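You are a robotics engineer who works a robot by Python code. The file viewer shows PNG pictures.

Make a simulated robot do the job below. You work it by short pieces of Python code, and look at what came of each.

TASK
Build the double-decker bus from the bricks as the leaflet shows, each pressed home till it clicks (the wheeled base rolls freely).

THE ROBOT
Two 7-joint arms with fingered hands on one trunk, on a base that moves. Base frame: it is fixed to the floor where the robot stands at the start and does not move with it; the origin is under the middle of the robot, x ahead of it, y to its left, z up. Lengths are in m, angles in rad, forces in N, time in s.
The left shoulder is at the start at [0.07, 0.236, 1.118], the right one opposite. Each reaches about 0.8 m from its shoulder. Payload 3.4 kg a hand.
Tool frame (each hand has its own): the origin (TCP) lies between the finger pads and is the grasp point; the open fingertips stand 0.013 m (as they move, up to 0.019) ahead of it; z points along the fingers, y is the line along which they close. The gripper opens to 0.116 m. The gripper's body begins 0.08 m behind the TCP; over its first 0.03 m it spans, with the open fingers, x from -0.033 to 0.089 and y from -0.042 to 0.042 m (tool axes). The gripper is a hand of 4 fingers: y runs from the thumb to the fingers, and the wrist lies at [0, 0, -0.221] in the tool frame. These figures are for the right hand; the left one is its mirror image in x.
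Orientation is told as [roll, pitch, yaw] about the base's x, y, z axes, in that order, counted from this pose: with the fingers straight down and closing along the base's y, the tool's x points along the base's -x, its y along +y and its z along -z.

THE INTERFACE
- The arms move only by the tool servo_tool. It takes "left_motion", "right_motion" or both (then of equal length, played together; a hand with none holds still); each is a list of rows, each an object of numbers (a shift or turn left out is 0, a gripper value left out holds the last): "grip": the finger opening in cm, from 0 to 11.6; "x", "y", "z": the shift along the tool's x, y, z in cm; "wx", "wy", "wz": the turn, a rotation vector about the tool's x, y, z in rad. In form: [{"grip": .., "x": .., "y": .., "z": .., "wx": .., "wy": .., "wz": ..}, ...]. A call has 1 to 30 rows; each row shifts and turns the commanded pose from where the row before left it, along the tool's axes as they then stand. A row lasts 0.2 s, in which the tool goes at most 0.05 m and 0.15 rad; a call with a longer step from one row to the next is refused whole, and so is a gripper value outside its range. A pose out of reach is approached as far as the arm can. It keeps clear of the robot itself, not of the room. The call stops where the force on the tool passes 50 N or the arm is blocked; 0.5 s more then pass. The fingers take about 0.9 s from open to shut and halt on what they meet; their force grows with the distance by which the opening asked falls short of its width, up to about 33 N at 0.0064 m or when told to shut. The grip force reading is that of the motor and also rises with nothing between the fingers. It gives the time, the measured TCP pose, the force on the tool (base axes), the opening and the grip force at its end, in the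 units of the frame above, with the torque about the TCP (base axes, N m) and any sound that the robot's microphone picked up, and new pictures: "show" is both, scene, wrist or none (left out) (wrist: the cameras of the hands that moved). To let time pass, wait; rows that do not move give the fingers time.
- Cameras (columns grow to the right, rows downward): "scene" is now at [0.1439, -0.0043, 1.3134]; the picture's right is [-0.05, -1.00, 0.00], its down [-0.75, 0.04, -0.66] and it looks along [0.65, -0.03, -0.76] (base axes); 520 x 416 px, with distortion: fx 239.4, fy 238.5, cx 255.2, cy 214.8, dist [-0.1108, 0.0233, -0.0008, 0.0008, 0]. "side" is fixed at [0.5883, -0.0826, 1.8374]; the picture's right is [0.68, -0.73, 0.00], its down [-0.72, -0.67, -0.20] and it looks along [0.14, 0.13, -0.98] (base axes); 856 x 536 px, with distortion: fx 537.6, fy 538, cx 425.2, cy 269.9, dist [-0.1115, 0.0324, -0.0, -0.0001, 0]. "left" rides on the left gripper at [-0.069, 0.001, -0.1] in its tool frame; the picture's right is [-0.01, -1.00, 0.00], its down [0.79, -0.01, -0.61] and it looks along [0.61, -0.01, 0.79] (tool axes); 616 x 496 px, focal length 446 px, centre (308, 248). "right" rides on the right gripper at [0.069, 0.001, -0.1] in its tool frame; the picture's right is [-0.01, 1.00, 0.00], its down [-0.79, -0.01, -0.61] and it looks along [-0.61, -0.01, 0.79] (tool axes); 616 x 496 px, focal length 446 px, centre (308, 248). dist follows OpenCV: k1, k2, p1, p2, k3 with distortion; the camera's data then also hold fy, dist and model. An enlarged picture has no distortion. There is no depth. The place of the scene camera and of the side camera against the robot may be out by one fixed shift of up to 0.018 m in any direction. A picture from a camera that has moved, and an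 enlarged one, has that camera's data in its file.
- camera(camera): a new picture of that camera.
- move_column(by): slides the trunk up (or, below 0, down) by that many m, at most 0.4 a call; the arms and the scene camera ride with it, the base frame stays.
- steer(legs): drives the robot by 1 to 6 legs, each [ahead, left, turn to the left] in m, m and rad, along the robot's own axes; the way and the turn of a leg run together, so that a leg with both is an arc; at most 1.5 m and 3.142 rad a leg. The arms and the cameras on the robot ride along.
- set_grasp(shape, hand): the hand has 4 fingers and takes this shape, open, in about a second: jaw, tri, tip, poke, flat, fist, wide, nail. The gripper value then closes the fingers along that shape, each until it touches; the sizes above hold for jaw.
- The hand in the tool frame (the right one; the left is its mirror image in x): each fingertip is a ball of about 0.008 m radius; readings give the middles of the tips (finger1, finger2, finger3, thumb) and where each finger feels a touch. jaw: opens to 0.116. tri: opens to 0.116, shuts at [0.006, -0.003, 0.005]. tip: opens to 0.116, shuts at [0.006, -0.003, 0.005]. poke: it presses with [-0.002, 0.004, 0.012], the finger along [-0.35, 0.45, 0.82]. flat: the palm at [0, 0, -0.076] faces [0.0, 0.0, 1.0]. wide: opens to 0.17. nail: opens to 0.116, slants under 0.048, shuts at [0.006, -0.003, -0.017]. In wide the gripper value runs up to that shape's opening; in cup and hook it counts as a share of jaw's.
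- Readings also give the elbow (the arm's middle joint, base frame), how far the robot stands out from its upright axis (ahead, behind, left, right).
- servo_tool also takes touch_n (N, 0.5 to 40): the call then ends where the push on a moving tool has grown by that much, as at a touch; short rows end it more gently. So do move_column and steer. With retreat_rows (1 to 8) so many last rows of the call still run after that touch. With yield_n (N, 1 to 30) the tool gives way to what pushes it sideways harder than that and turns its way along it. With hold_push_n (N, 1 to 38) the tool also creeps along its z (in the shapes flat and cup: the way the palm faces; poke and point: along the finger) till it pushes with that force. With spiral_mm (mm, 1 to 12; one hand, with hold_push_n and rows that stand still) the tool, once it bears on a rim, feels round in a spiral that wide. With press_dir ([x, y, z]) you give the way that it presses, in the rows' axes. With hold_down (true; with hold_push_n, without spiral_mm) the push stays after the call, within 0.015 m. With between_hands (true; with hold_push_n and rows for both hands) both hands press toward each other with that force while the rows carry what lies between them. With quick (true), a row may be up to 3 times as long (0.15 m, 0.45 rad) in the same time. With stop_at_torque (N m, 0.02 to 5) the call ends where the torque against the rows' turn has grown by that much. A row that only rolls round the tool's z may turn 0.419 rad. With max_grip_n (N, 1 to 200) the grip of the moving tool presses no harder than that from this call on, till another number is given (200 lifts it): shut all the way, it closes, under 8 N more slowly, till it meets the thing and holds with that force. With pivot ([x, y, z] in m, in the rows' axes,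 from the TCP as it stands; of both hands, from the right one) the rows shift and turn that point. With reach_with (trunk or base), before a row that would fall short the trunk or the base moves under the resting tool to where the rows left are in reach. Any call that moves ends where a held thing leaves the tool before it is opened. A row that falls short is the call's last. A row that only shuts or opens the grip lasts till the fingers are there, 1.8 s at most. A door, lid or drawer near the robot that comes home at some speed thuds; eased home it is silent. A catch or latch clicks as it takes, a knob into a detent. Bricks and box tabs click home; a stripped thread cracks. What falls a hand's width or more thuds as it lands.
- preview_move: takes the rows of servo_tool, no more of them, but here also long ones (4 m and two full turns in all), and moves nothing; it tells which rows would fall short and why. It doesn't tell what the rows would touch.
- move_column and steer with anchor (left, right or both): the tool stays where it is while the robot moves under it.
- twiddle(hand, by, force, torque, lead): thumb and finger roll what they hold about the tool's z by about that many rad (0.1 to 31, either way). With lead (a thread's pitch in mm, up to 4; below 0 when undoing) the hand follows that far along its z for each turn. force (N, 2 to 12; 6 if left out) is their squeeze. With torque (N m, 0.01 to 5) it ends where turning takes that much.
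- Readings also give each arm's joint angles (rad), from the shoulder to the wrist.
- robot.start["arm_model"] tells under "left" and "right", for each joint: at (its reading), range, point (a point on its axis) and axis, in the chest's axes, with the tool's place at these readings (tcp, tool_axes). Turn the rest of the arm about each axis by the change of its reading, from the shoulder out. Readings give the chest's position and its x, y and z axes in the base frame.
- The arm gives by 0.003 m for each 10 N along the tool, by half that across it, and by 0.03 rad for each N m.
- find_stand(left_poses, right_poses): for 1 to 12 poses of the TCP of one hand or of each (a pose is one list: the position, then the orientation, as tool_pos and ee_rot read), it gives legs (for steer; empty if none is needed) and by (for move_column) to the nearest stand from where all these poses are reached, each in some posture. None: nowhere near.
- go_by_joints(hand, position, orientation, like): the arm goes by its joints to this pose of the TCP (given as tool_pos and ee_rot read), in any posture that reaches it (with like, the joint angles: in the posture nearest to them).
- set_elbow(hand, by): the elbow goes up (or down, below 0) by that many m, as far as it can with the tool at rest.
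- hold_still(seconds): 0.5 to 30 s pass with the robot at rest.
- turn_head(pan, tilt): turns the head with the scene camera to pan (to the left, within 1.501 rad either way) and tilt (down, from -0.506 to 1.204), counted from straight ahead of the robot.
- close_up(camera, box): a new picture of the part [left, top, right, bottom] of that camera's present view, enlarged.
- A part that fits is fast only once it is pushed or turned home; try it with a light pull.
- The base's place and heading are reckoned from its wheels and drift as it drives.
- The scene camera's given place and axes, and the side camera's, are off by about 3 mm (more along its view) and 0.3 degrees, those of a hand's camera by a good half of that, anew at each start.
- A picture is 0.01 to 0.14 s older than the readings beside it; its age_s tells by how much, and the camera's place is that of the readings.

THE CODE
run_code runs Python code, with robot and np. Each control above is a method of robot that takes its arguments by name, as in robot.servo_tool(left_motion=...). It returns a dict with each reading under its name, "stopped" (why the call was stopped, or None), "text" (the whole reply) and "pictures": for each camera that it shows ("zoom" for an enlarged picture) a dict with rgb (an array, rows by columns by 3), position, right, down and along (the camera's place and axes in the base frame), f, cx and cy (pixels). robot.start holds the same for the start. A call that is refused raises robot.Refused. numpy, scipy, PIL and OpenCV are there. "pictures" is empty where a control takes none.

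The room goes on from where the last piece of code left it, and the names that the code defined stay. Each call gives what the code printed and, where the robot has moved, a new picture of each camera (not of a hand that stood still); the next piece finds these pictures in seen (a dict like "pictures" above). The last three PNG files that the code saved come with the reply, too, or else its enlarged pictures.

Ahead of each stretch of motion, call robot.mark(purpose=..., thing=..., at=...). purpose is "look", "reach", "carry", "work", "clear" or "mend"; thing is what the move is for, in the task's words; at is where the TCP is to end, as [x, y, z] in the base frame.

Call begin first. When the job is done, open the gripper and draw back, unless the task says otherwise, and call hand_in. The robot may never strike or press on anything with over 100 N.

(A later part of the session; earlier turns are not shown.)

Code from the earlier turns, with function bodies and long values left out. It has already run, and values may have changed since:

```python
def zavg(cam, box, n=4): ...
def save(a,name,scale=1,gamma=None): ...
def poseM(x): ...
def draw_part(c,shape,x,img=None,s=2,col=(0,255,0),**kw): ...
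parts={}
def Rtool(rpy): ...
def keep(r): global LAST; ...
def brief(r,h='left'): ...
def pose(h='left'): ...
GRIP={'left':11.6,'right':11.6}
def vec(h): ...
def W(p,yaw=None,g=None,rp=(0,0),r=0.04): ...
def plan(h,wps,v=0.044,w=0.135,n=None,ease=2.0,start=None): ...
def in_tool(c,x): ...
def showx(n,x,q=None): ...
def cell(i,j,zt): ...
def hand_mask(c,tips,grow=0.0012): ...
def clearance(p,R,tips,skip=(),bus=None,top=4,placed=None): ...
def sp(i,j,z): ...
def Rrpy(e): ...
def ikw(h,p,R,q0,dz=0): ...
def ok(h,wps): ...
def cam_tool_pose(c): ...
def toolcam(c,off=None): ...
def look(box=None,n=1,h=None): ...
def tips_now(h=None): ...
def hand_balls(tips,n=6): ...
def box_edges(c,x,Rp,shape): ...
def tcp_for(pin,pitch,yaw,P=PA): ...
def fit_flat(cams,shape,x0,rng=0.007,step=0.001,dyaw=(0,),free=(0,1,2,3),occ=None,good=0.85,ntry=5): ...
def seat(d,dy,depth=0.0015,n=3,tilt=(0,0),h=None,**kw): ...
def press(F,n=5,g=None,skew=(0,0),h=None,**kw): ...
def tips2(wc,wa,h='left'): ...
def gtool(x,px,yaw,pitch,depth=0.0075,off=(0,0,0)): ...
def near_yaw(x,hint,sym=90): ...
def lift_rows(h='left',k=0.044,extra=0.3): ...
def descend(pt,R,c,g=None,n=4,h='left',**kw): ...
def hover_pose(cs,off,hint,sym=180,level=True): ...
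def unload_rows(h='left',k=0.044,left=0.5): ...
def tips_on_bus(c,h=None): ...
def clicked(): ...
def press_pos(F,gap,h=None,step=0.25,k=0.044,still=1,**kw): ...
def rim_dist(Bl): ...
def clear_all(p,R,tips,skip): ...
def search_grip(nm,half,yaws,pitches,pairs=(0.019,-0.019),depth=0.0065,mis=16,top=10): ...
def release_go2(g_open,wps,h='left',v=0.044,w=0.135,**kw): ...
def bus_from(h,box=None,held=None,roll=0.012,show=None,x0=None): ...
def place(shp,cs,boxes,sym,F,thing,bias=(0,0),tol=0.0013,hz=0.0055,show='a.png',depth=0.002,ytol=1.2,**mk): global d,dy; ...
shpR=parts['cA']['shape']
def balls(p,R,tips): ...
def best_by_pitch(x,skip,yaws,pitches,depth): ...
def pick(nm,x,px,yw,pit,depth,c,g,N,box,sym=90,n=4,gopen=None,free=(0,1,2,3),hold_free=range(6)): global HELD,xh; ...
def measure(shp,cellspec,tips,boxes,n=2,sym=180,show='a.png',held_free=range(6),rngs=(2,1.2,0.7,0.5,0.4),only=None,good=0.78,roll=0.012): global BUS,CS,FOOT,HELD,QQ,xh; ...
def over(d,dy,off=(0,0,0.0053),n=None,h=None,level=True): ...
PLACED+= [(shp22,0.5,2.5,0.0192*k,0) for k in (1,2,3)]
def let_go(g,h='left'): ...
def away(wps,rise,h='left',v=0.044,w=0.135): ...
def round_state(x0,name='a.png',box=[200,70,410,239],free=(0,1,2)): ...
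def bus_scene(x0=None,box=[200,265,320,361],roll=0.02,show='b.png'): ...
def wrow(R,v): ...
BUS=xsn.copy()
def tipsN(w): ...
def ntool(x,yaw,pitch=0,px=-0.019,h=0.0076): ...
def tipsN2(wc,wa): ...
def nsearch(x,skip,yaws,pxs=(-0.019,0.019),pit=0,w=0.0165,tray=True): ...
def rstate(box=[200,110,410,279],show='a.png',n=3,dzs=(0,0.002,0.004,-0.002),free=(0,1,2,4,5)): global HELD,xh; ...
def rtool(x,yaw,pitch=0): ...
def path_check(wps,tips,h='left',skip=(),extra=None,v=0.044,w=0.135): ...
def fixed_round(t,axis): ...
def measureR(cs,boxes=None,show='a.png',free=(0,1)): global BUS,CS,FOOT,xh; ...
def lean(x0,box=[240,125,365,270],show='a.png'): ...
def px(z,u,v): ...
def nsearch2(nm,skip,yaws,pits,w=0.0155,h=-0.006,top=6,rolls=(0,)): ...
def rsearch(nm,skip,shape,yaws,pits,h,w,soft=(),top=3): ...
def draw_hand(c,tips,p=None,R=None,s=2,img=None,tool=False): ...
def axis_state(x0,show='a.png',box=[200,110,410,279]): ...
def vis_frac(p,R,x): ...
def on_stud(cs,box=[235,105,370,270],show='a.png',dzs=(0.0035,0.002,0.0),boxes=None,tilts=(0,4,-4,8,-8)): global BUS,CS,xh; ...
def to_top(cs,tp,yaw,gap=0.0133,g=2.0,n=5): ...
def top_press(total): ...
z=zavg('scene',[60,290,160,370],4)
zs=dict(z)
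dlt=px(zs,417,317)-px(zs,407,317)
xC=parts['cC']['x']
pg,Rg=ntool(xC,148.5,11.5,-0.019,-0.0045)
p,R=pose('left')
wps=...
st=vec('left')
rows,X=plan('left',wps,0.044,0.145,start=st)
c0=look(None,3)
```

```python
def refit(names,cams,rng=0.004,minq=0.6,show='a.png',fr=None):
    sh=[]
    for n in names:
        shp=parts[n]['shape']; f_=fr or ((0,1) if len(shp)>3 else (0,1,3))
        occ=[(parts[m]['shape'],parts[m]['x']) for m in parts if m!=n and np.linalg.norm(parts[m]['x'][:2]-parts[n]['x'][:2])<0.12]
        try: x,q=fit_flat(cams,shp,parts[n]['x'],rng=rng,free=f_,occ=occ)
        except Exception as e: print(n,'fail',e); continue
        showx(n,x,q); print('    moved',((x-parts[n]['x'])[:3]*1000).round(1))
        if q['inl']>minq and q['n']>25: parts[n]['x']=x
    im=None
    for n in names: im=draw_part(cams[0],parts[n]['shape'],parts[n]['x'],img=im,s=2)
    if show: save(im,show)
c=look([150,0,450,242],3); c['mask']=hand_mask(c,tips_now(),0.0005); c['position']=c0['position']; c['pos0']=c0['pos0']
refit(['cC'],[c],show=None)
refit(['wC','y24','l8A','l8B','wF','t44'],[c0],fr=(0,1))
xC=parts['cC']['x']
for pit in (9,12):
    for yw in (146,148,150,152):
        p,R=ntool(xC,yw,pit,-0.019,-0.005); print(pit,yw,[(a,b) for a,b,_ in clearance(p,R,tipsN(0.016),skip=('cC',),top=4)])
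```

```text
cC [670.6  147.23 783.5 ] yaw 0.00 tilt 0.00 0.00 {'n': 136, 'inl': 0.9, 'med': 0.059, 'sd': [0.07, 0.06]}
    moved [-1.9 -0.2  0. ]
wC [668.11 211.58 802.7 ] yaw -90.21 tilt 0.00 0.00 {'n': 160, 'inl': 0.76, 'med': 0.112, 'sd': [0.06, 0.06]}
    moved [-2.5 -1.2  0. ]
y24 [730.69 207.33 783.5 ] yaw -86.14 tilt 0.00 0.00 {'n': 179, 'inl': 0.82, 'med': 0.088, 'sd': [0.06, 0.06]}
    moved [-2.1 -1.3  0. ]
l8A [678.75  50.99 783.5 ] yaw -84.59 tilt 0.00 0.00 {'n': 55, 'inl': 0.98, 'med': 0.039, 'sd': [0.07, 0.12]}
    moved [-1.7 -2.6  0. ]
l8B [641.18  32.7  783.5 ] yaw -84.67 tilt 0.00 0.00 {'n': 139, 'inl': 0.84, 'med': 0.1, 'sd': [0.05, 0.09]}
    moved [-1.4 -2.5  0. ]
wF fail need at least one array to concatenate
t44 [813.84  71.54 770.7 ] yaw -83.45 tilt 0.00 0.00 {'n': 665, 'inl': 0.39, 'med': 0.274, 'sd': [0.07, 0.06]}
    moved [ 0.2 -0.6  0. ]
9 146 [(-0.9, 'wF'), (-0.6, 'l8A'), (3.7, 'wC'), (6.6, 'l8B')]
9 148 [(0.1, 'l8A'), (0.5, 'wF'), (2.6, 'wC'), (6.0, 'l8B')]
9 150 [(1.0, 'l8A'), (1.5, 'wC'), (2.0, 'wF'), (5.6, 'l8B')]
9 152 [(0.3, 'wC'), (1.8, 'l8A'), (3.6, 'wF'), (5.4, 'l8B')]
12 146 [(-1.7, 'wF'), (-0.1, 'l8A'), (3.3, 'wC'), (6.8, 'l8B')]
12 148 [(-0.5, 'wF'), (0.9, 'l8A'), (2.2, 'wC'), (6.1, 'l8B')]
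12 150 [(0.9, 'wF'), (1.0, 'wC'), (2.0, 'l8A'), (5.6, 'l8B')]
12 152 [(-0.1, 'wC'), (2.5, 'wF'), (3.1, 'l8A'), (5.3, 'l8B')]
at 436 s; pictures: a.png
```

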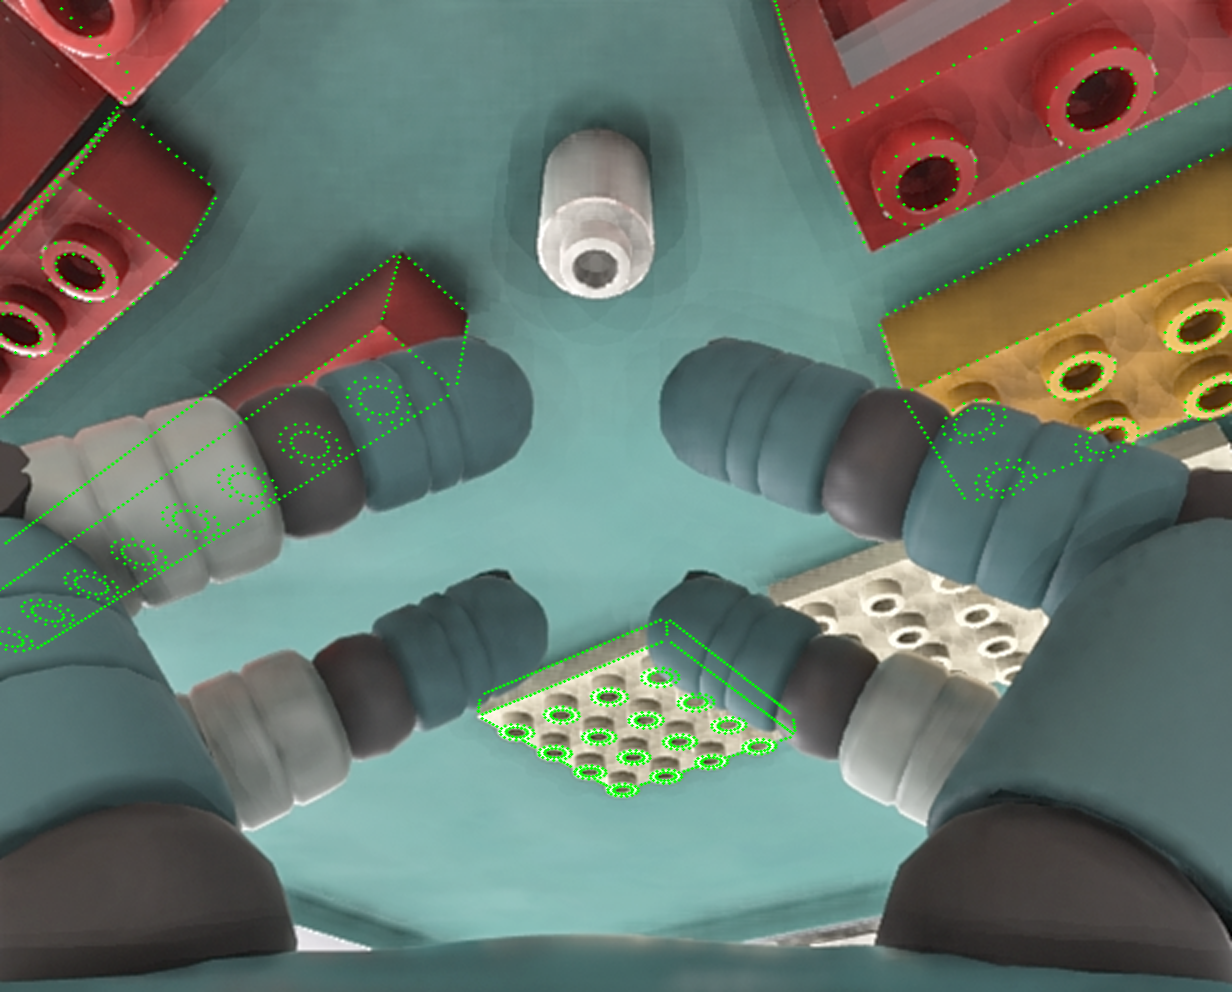

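```python
parts['wF']['x'][:2]+=[-0.0015,-0.0025]
pg,Rg=ntool(xC,149.3,11.5,-0.019,-0.0055)
print(clearance(pg,Rg,tipsN(0.016),skip=('cC',),top=5))
descend(pg,Rg,c0,g=1.62,n=6,touch_n=4)
xC,c=axis_state(xC)
```

```text
[(1.3, 'l8A', 1), (1.5, 'wC', 3), (2.5, 'wF', 0), (5.3, 'l8B', 0), (7.5, 'y24', 2)]
move [ -1.1   0.3 -35.8] [-0.32 -0.26  0.78]
t 438.0 p [0.6902 0.1374 0.7647] rpy [ -0.17  11.52 149.48] F [0.1, -1.0, -0.1] M [0.02, 0.03, -0.04] w 0.0156 g 0.0 | None ["left joints allow a turn about the tool's z of: [4.887, -1.047]"]
round [672.81 148.25 782.32] yaw 0.00 tilt 0.00 0.00 {'n': 122, 'inl': 0.85, 'med': 0.062, 'sd': [0.36, 0.23, 0.4]}
axis at tip level [-18.07   0.06 -17.6 ] depth 4.8
at 438 s; pictures: scene, left, side, a.png
```

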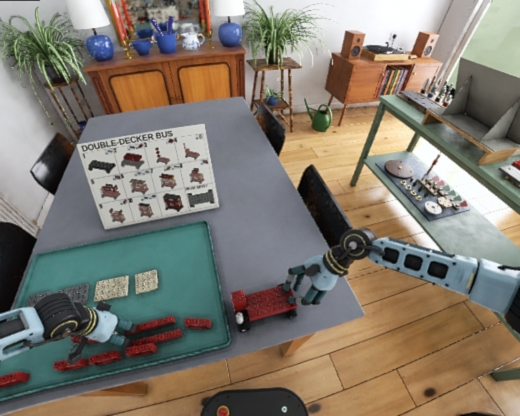

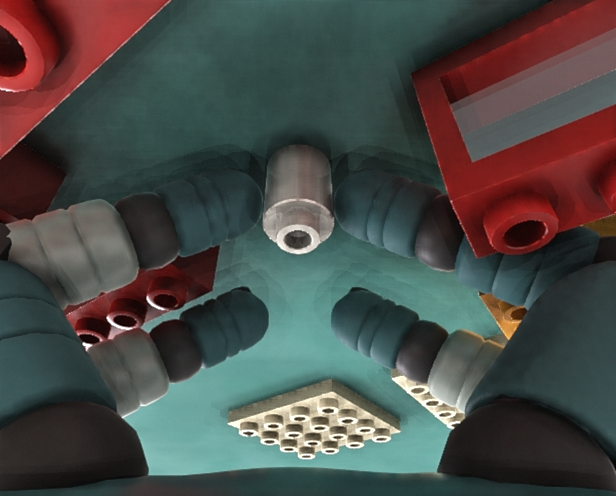

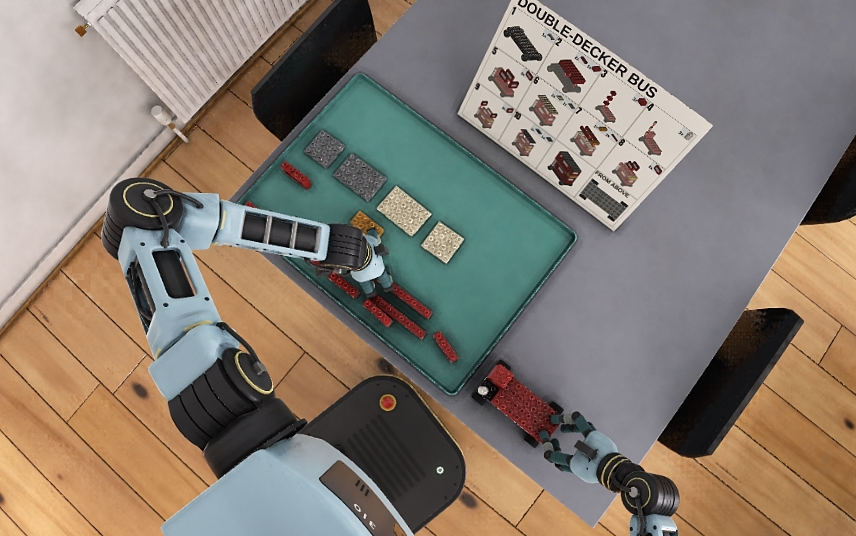

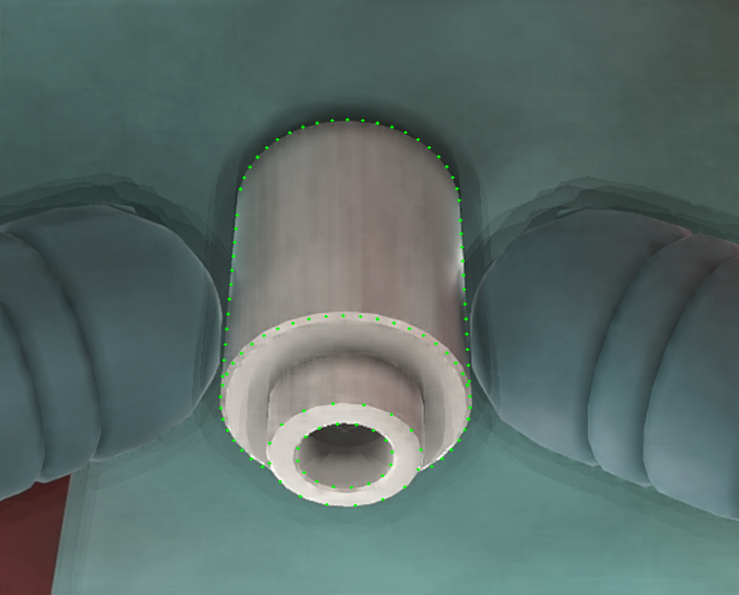

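```python
p,R=pose('left'); HELD=in_tool(c,xC)
robot.mark(purpose='carry',thing='third white round brick',at=list(map(float,cell(0,0,0.0576)[:3])))
rows=[dict(grip=0.85),dict(z=0.0)]+[wrow(R,[0,0,v]) for v in (0.001,0.002,0.003,0.002)]
r=keep(robot.servo_tool(left_motion=rows,max_grip_n=5)); GRIP['left']=0.85; brief(r); print(tips_now())
c=rstate(dzs=(0,0.002,-0.002,0.004,0.006))
```

```text
t 441.1 p [0.6904 0.1367 0.7729] rpy [ -0.17  11.52 149.48] F [0.5, 0.0, -0.1] M [0.0, 0.01, -0.02] w 0.0069 g 0.4 | None ['left_touch: [[-0.02, 0.0091, -0.0163], -, -, [-0.019, -0.0078, -0.0171]]', "left joints allow a turn about the tool's z of: [4.887, -1.047]"]
[[-0.0188, 0.0119, -0.0169], [0.0186, 0.0109, -0.0181], [0.0189, -0.0104, -0.0186], [-0.0185, -0.0109, -0.0169]]
round [671.46 148.5  791.84] yaw -0.04 tilt 1.91 -1.69 {'n': 86, 'inl': 0.97, 'med': 0.036, 'sd': [0.51, 0.32, 0.6, 0.53, 0.66]}
   in tool [-17.61   0.33 -21.72] [ 0.192  0.039 -0.981] tool z 0.7741
at 441 s; pictures: scene, left, side, a.png
```

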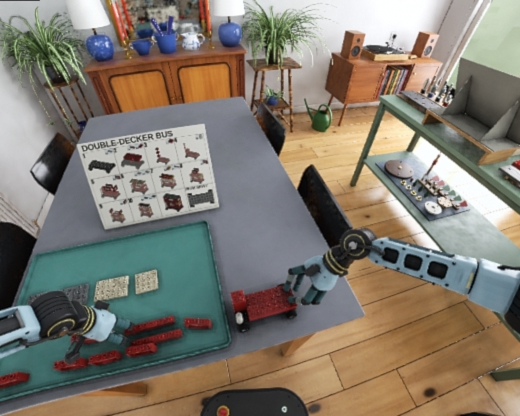

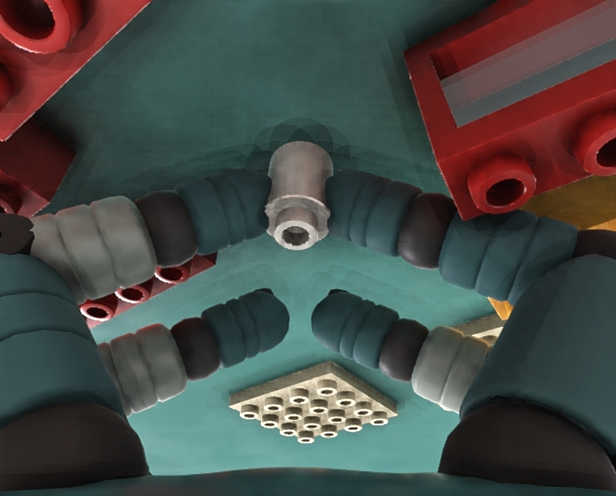

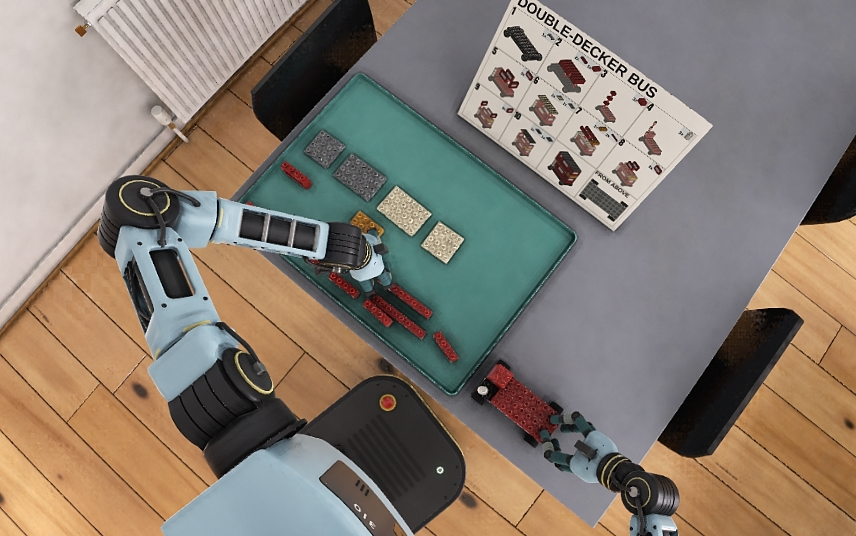

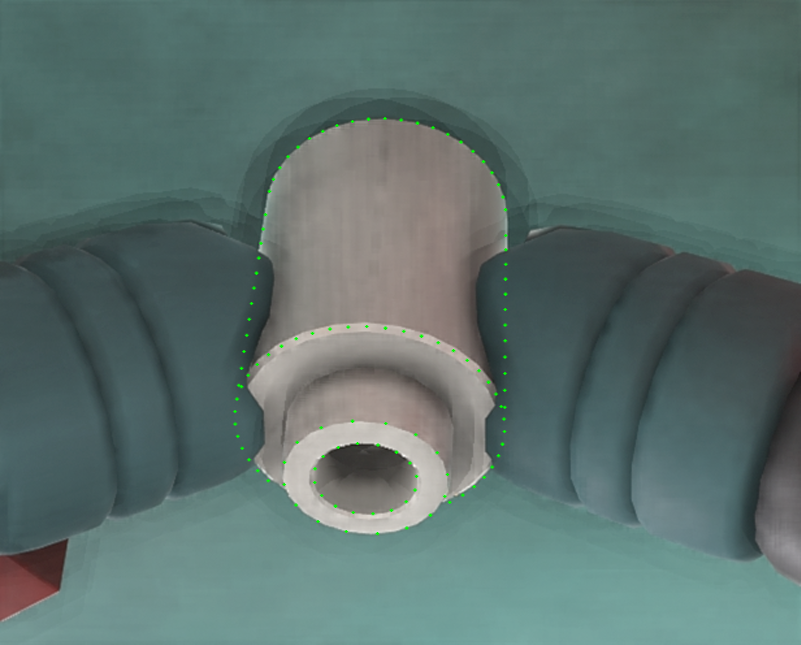

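```python
parts.pop('cC',None)
pitH=np.degrees(np.arcsin(HELD[1][0,2])); rolH=-np.degrees(np.arcsin(HELD[1][1,2]))
csR=(0,0,0.0576,0)
def rtool2(x,yaw):
    from scipy.optimize import least_squares
    e=least_squares(lambda e:(Rrpy([e[0],e[1],yaw])@HELD[1][:,2])[:2],[0,10.]).x; R=Rrpy([e[0],e[1],yaw]); return np.array(x[:3])-R@HELD[0],R,tuple(e)
pf,Rf,rp=rtool2(cell(*csR[:3]),10); print(pf,rp)
ph=pf+[-0.003,0,0.014]
wps=[W([0.70,0.11,0.84],135,rp=rp,r=0.025),W([0.69,-0.03,0.86],70,rp=rp,r=0.08),W(pf+[-0.012,0.03,0.035],14,rp=rp,r=0.03),W(ph,10,rp=rp)]
st=vec('left'); st[2]+=0.034; rows,X=plan('left',wps,start=st); print(len(rows))
print(sorted((clearance(x[:3],Rtool(x[3:6]),tipsN(0.012),top=1)[0][:2],k) for k,x in enumerate(X))[:3])
away(wps,0.034); print(tips_now())
BX=[[30,0,520,270],[200,20,410,270]]
c=rstate(show='b.png')
d=measureR(csR)
```

```text
[ 0.62467218 -0.18577631  0.83045392] (np.float64(2.286348891659465), np.float64(11.093429420228254))
21
[((17.2, 'bus8'), 21), ((17.4, 'wC'), 0), ((22.0, 'bus8'), 20)]
t 446.7 p [ 0.6211 -0.187   0.8435] rpy [ 2.29 11.17  9.97] F [-0.7, 0.5, 0.0] M [-0.01, -0.02, -0.02] w 0.0069 g 1.1 | None ['left_touch: [[-0.0191, 0.0079, -0.0171], -, -, [-0.0189, -0.0079, -0.0172]]', "left joints allow a turn about the tool's z of: [3.142, -3.142]"]
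   err mm [-0.57 -1.22 -0.95] rows 25
[[-0.0188, 0.0119, -0.0169], [0.0186, 0.0109, -0.0181], [0.0189, -0.0104, -0.0186], [-0.0185, -0.0109, -0.0169]]
round [ 641.55 -183.96  862.84] yaw -140.03 tilt 1.91 -0.25 {'n': 87, 'inl': 0.91, 'med': 0.037, 'sd': [0.68, 0.11, 0.67, 0.43, 0.93]}
   in tool [-17.31  -0.03 -21.46] [ 0.203  0.006 -0.979] tool z 0.8451
held [ 641.57 -183.94  862.84] yaw -140.03 tilt 1.91 -0.25 {'n': 114, 'inl': 0.85, 'med': 0.051, 'sd': [0.08, 0.07]}
   shift [0.03 0.02 0.  ]
bus  [ 674.51 -253.37  792.03] yaw -86.16 tilt 0.00 0.00 {'n': 587, 'inl': 0.9, 'med': 0.059, 'sd': [0.09, 0.04, 0.14, 0.06]}
FOOT off along/across/up [-0.11 -4.09 13.23]
at 447 s; pictures: scene, left, side, b.png, a.png
```

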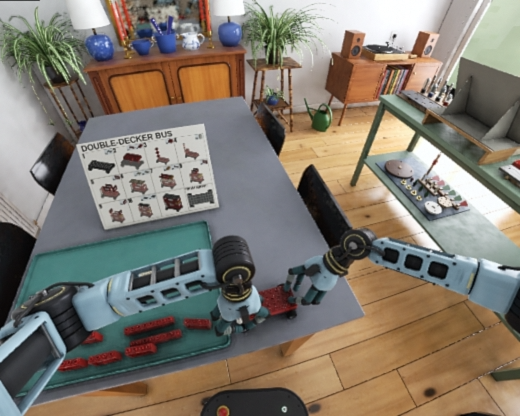

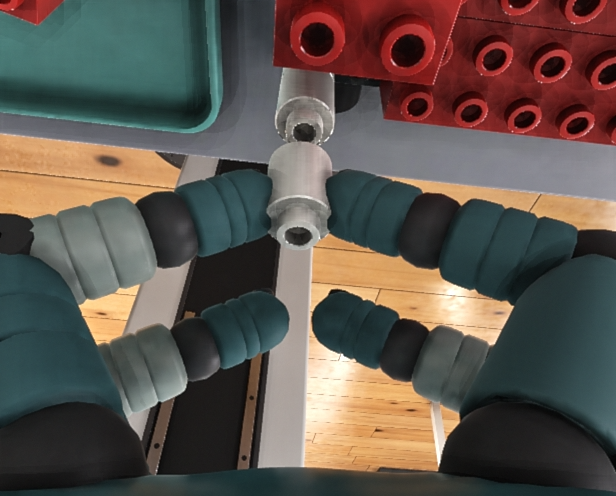

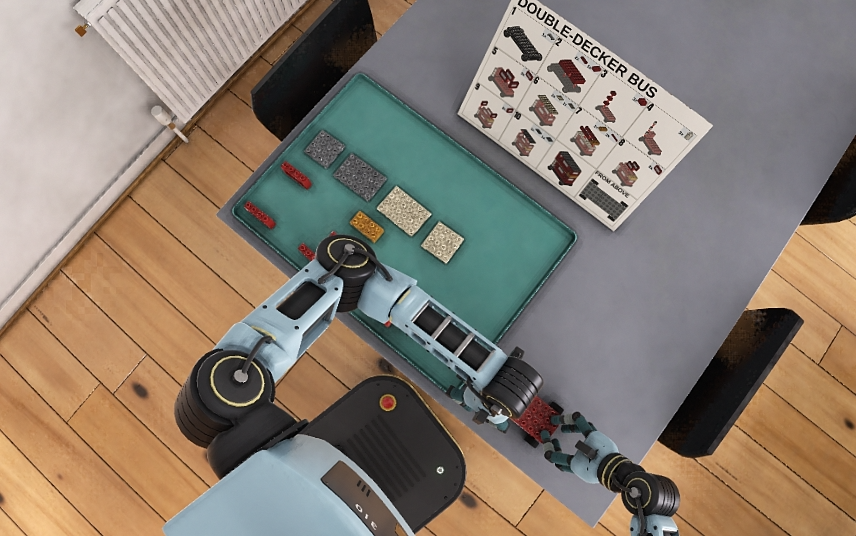

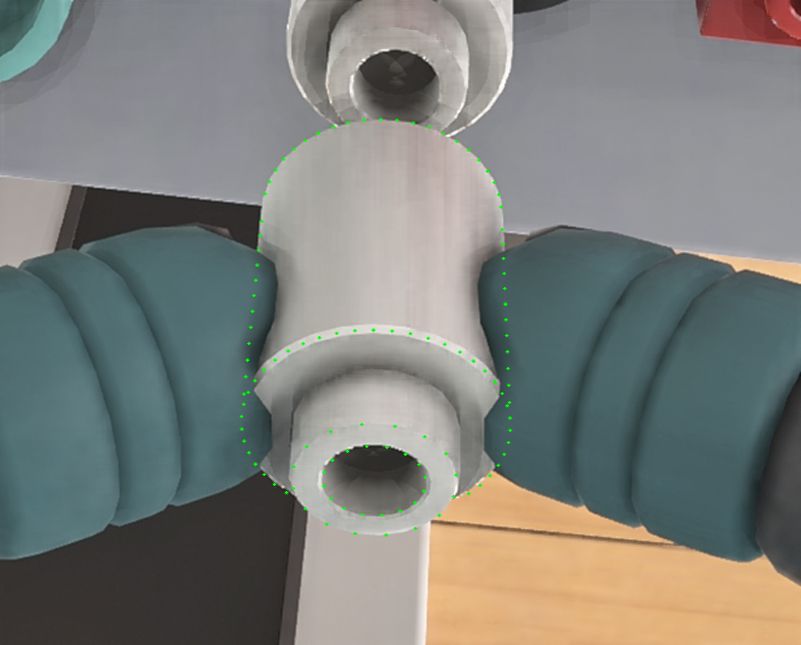

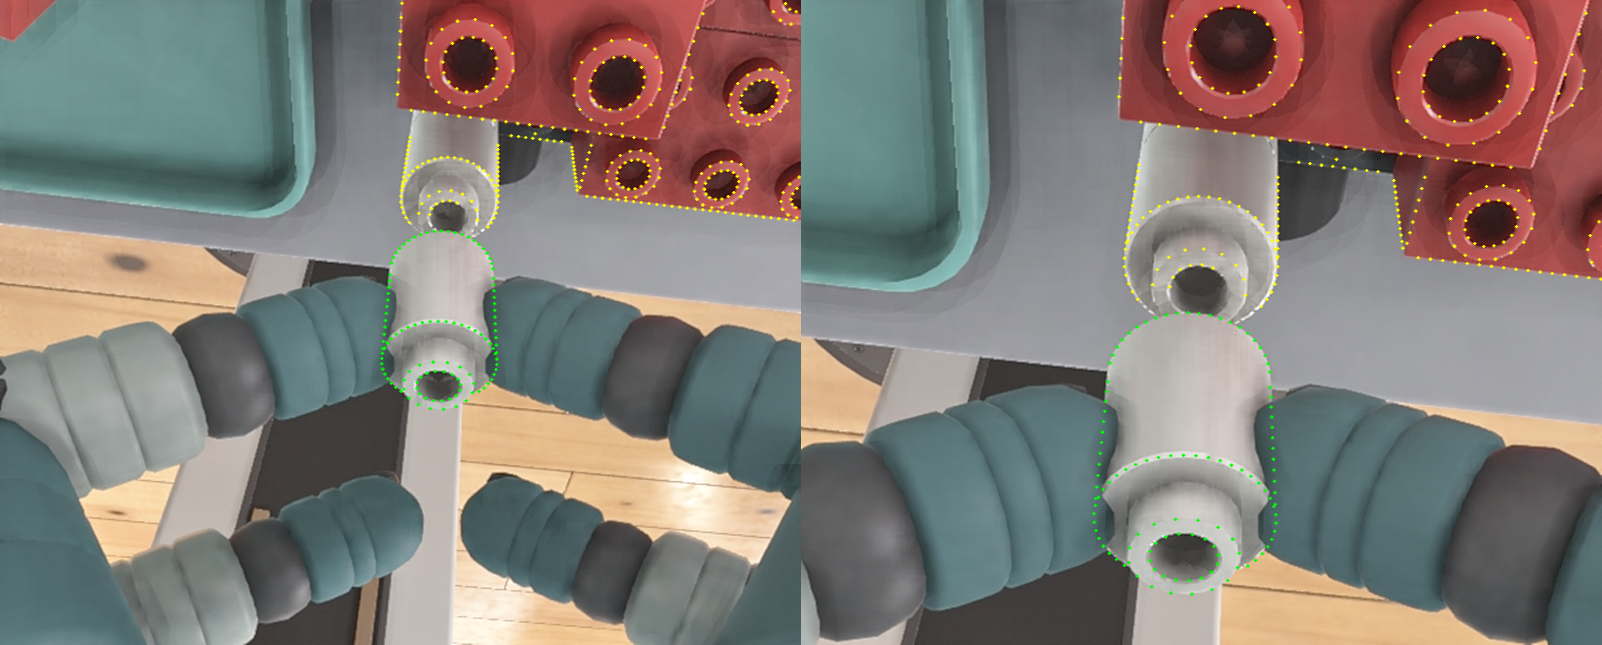

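```python
over(d,0.0,(0,-0.0004,0.0052),level=True)
c=rstate(show=None,n=2)
d=measureR(csR)
z=look([290,270,410,367],3,h='right'); save(z['rgb'][::-1,::-1].copy(),'b.png',1.3,gamma=0.8)
```

```text
t 448.5 p [ 0.6249 -0.1855  0.8357] rpy [ 0.34 11.46  9.63] F [0.6, 0.3, 0.0] M [-0.02, 0.03, -0.01] w 0.0069 g 0.6 | None ['left_touch: [[-0.0201, 0.0076, -0.0169], -, -, [-0.0193, -0.0083, -0.0163]]', "left joints allow a turn about the tool's z of: [3.142, -3.142]"]
round [ 644.84 -184.04  854.39] yaw -140.04 tilt 0.15 -0.46 {'n': 87, 'inl': 0.95, 'med': 0.041, 'sd': [0.68, 0.13, 0.66, 0.45, 0.96]}
   in tool [-17.15  -0.03 -21.24] [ 0.207  0.005 -0.978] tool z 0.837
held [ 644.88 -184.01  854.39] yaw -140.04 tilt 0.15 -0.46 {'n': 116, 'inl': 0.89, 'med': 0.06, 'sd': [0.08, 0.07]}
   shift [0.04 0.03 0.  ]
bus  [ 675.2  -254.68  791.59] yaw -86.15 tilt 0.00 0.00 {'n': 502, 'inl': 0.91, 'med': 0.059, 'sd': [0.09, 0.05, 0.13, 0.07]}
FOOT off along/across/up [-0.58 -1.35  5.2 ]
at 449 s; pictures: scene, left, side, a.png, b.png
```

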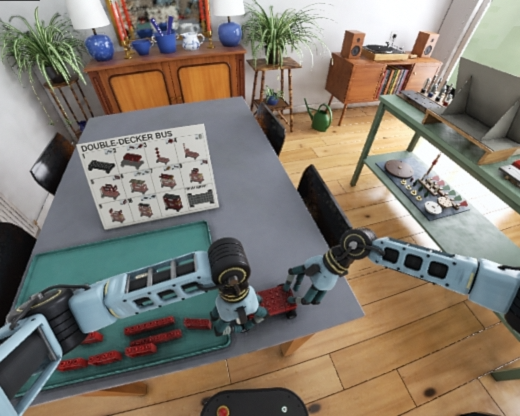

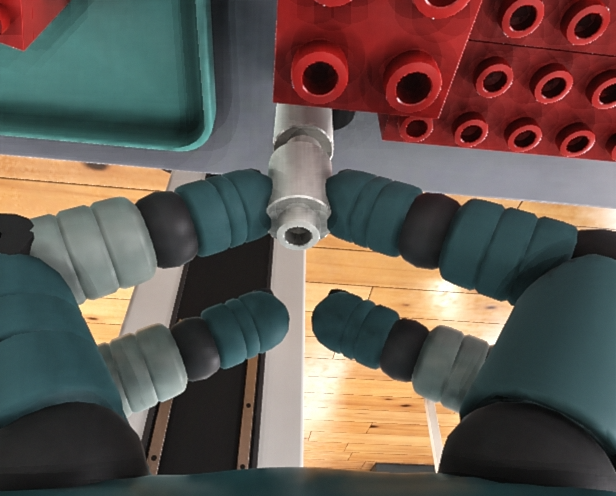

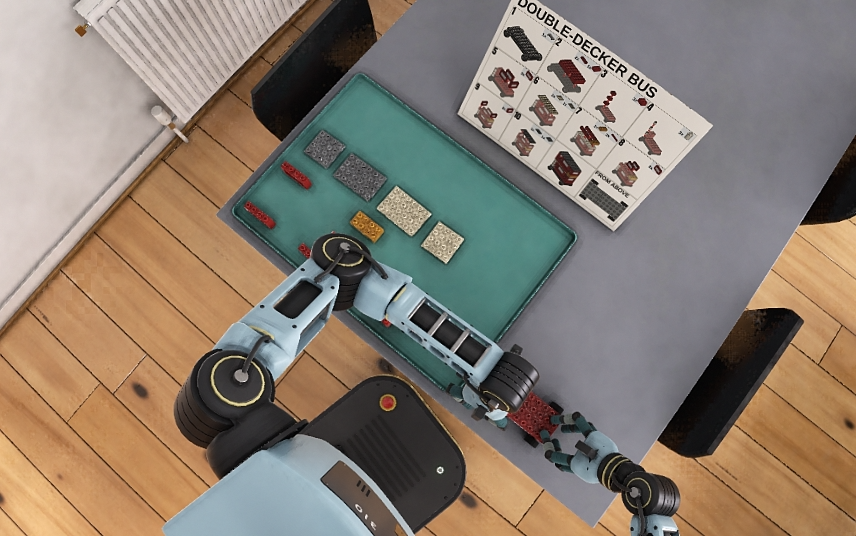

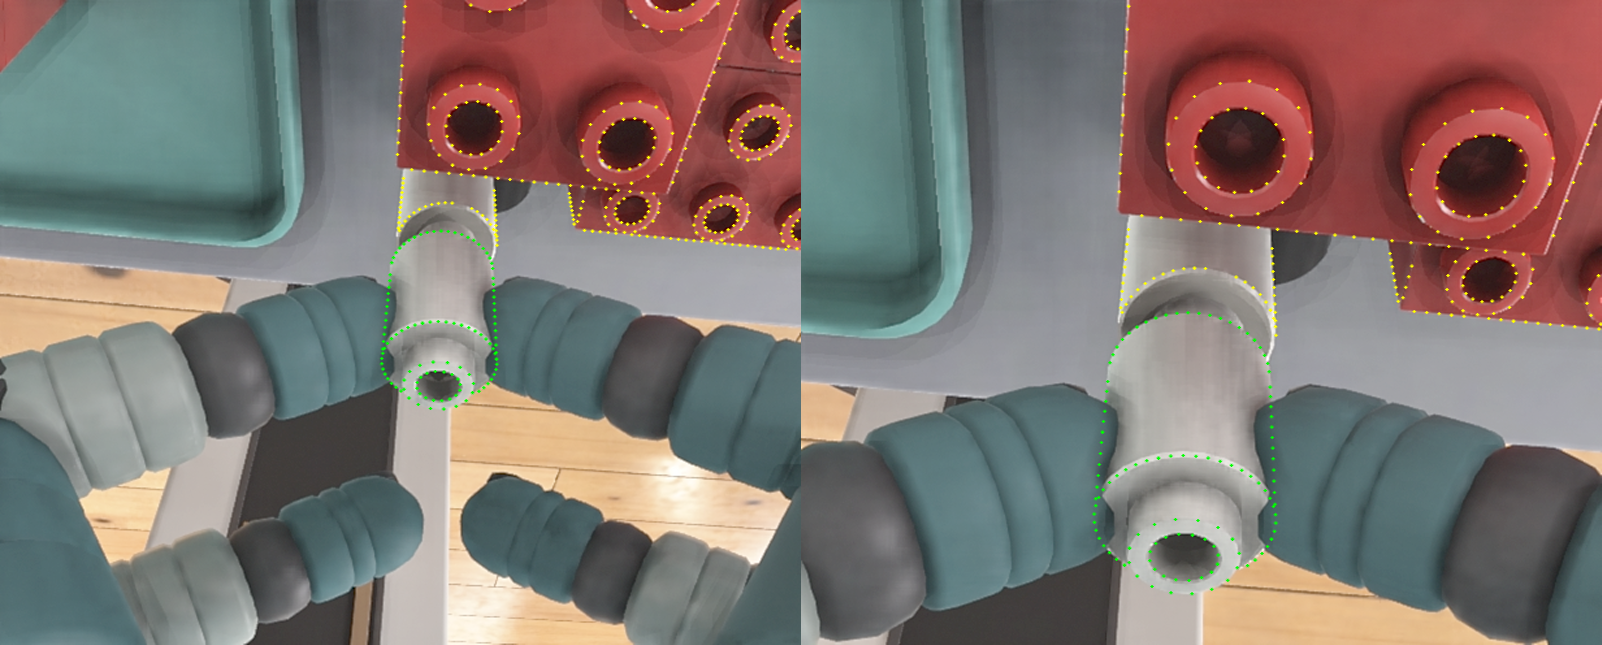

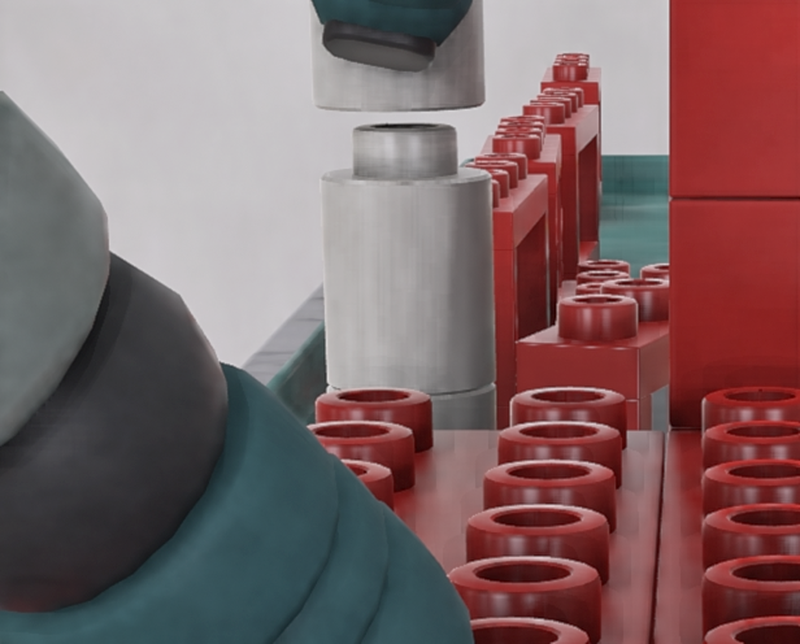

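```python
robot.mark(purpose='work',thing='press the third white round brick home',at=list(map(float,pose('left')[0]-[0,0,0.0066])))
Rb,_=poseM(BUS); p,R=pose('left'); lat=Rb@np.array([0.0005,0.00055,0])
r=keep(robot.servo_tool(left_motion=[wrow(R,lat+[0,0,-0.001]),wrow(R,[0,0,-0.001])])); brief(r)
d=measureR(csR,show='a.png')
def side_view(box=[290,270,410,367],name='b.png'):
    z=look(box,3,h='right'); save(z['rgb'][::-1,::-1].copy(),name,1.3,gamma=0.8); return z
z=side_view()
```

```text
t 449.3 p [ 0.6251 -0.1866  0.8352] rpy [ 0.46 11.57  9.63] F [-0.4, 0.9, -0.5] M [-0.01, 0.02, -0.01] w 0.0069 g 0.6 | None ['left_touch: [[-0.0196, 0.0075, -0.0166], -, -, [-0.0193, -0.0077, -0.0169]]', "left joints allow a turn about the tool's z of: [3.142, -3.142]"]
held [ 645.89 -183.64  851.86] yaw -140.10 tilt 0.25 -0.38 {'n': 116, 'inl': 0.87, 'med': 0.06, 'sd': [0.08, 0.07]}
   shift [0.05 0.02 0.  ]
bus  [ 675.42 -254.26  790.45] yaw -86.26 tilt 0.00 0.00 {'n': 483, 'inl': 0.91, 'med': 0.067, 'sd': [0.1, 0.05, 0.15, 0.07]}
FOOT off along/across/up [-0.47 -0.72  3.81]
at 449 s; pictures: scene, side, a.png, b.png
```

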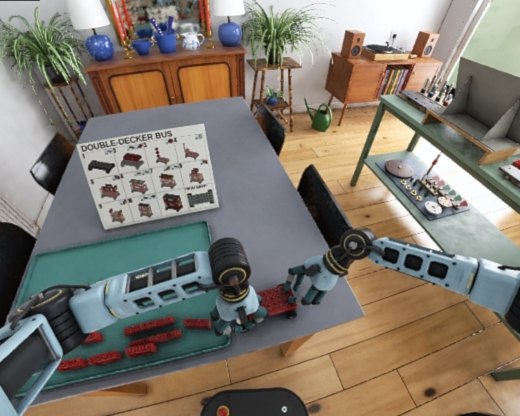

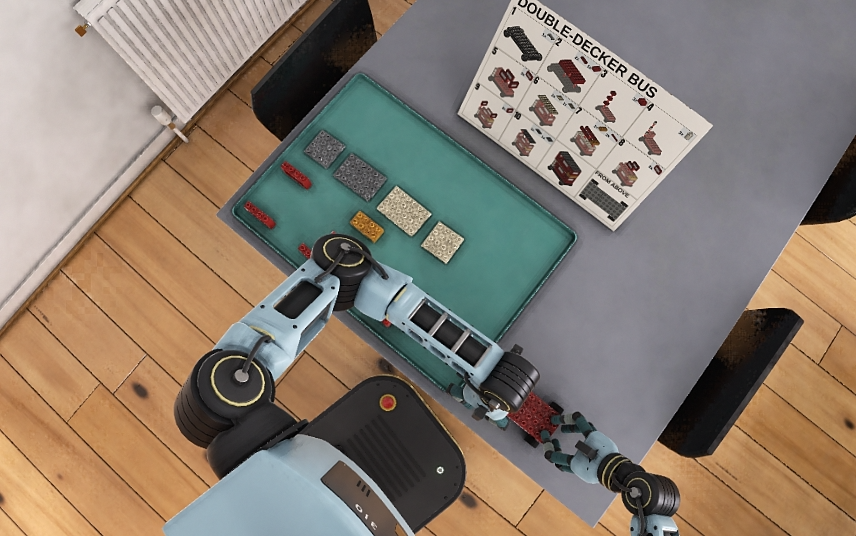

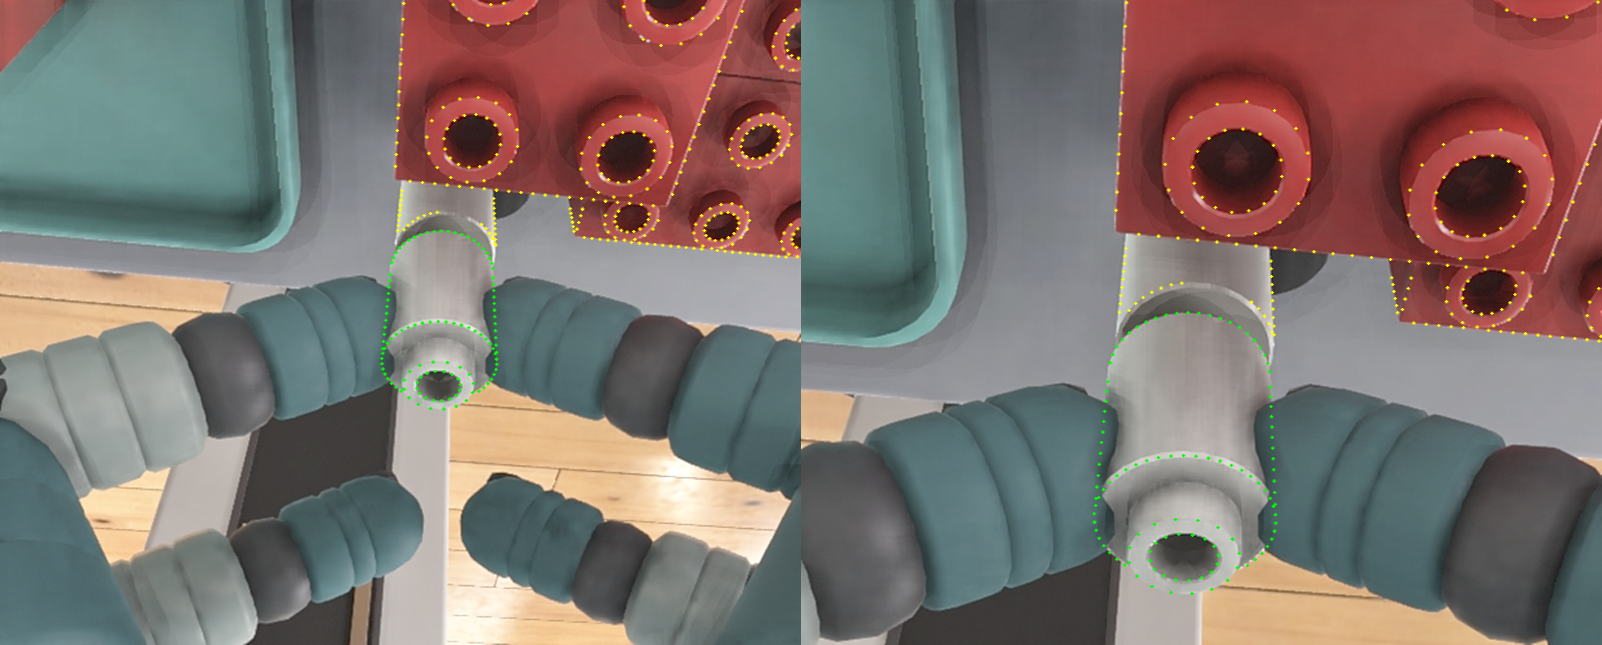

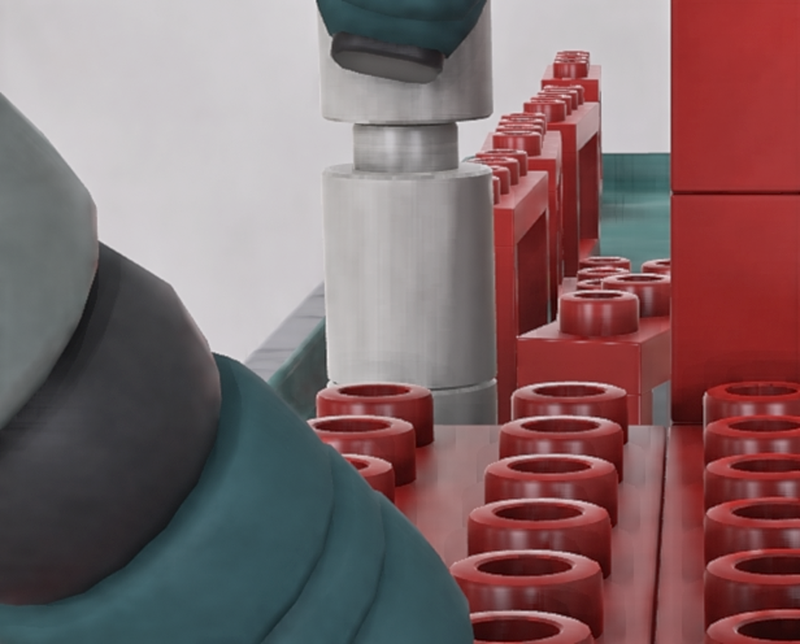

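```python
Rb,_=poseM(BUS); p,R=pose('left'); lat=Rb@np.array([0.0004,0,0])
rows=[wrow(R,lat+[0,0,-0.0004]),dict(z=0.0)]+[wrow(R,[0,0,-0.001])]*3+[dict(z=0.0)]*2
r=keep(robot.servo_tool(left_motion=rows)); brief(r)
f,tp=on_stud(csR); z=side_view()
```

```text
t 450.9 p [ 0.6254 -0.185   0.8309] rpy [ 0.34 11.46  9.63] F [-0.7, 0.2, 1.4] M [0.0, -0.03, 0.02] w 0.0073 g 0.7 | None ['left_mean force: [0.6, 0.84, 0.47]', 'left_touch: [[-0.0191, 0.0077, -0.0177], -, -, [-0.0192, -0.0082, -0.0168]]', "left joints allow a turn about the tool's z of: [3.142, -3.142]"]
bus  [ 674.46 -254.15  791.89] yaw -86.08 tilt 0.00 0.00 {'n': 417, 'inl': 0.95, 'med': 0.044, 'sd': [0.12, 0.06, 0.15, 0.08]}
round [ 644.24 -183.73  851.61] yaw -86.08 tilt -0.86 -0.24 {'n': 90, 'inl': 0.91, 'med': 0.028, 'sd': [0.49, 0.11, 0.48, 0.56, 0.66]}
  in tool [-16.56   0.08 -23.35] [ 0.201  0.023 -0.979]
  foot [-0.03 -1.27  2.12] top [-0.32 -1.33  2.12] | if foot centred: foot [-0.11 -0.01  3.32] top [-0.41 -0.07  3.32]
at 451 s; pictures: scene, left, side, a.png, b.png
```

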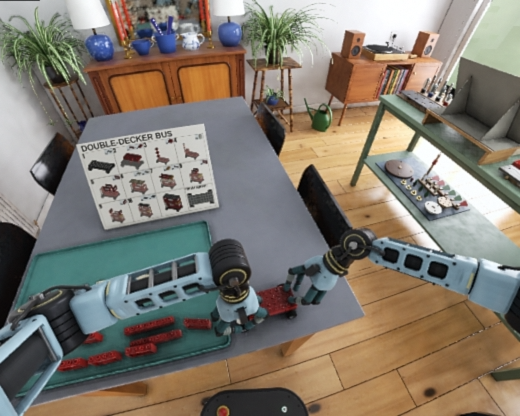

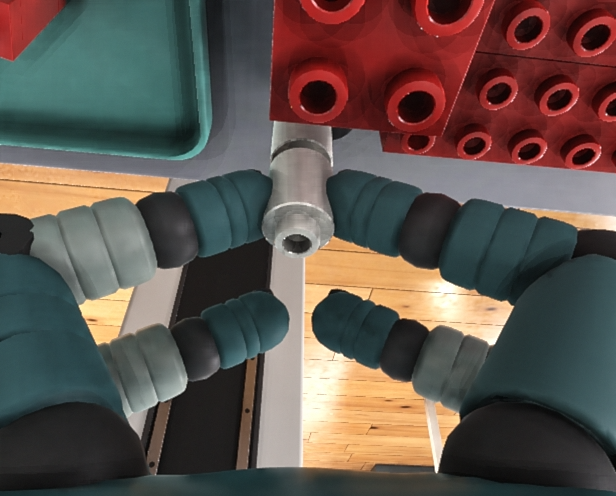

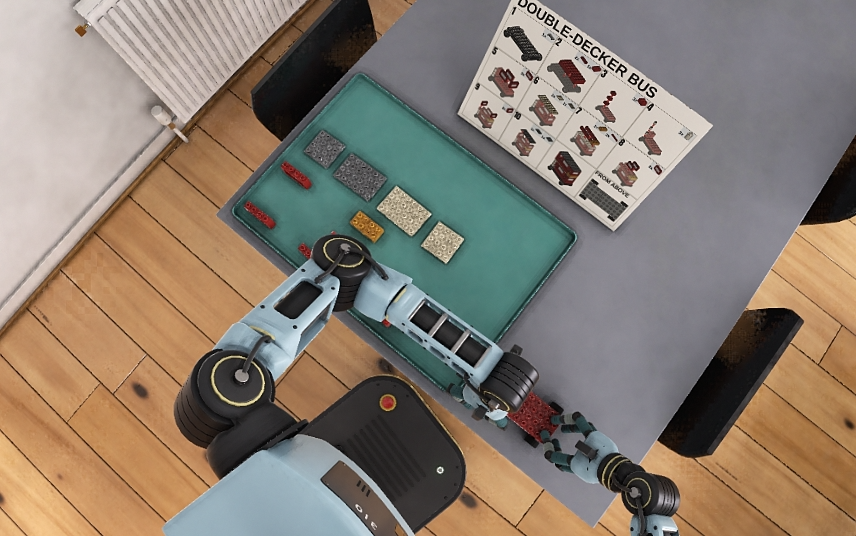

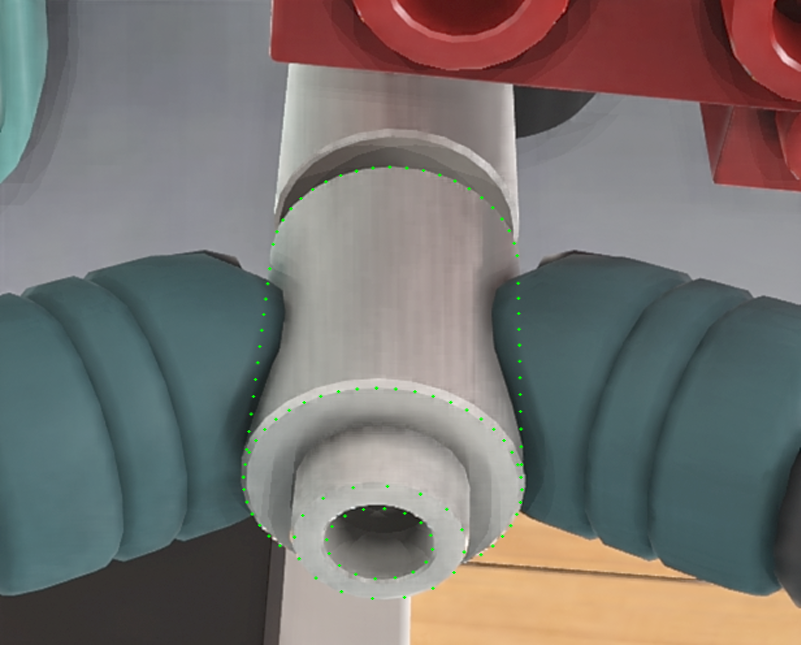

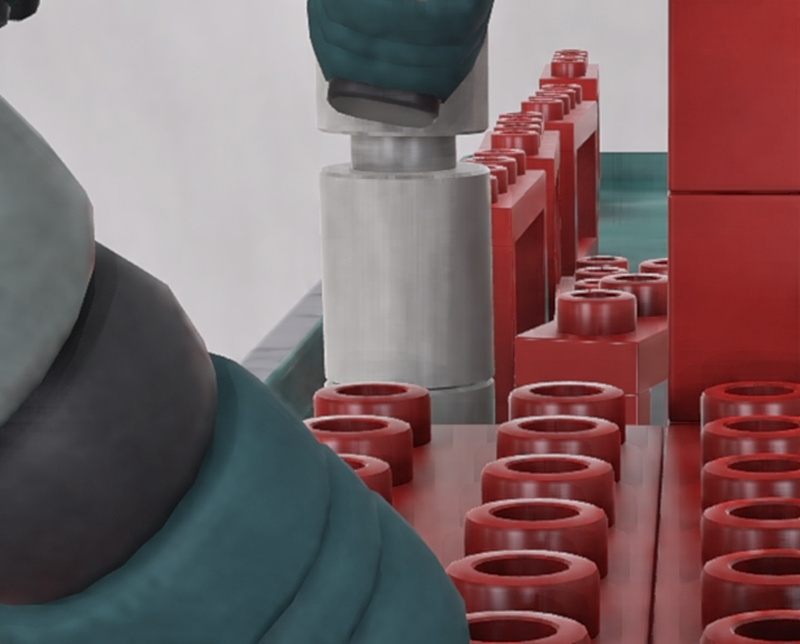

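```python
Rb,_=poseM(BUS); p,R=pose('left'); lat=Rb@np.array([0.00025,0.0002,0])
rows=[dict(grip=0.5),wrow(R,lat+[0,0,-0.0008])]+[wrow(R,[0,0,-0.0009])]*2+[dict(z=0.0)]*2
r=keep(robot.servo_tool(left_motion=rows,max_grip_n=3.5)); GRIP['left']=0.5; brief(r); print(clicked())
f,tp=on_stud(csR); z=side_view()
```

```text
t 452.3 p [ 0.6246 -0.1868  0.8302] rpy [ 0.34 11.4   9.63] F [0.8, 0.6, 3.5] M [0.03, -0.09, 0.01] w 0.0067 g 3.6 | None ['left_mean force: [0.03, -0.16, 3.42]', 'left_touch: [[-0.0186, 0.0089, -0.0153], -, -, [-0.0197, -0.0081, -0.0153]]', "left joints allow a turn about the tool's z of: [3.142, -3.316]"]
False
bus  [ 675.05 -254.62  791.55] yaw -86.27 tilt 0.00 0.00 {'n': 435, 'inl': 0.95, 'med': 0.049, 'sd': [0.12, 0.06, 0.15, 0.08]}
round [ 648.71 -184.11  853.08] yaw -86.27 tilt 0.52 0.88 {'n': 92, 'inl': 0.9, 'med': 0.052, 'sd': [0.6, 0.13, 0.62, 0.8, 0.72]}
  in tool [-19.11  -0.23 -27.66] [ 0.183 -0.005 -0.983]
  foot [-0.27  2.03  3.94] top [-0.08  2.31  3.93] | if foot centred: foot [-0.13 -0.01  2.01] top [0.07 0.27 2.01]
at 452 s; pictures: scene, side, a.png, b.png
```

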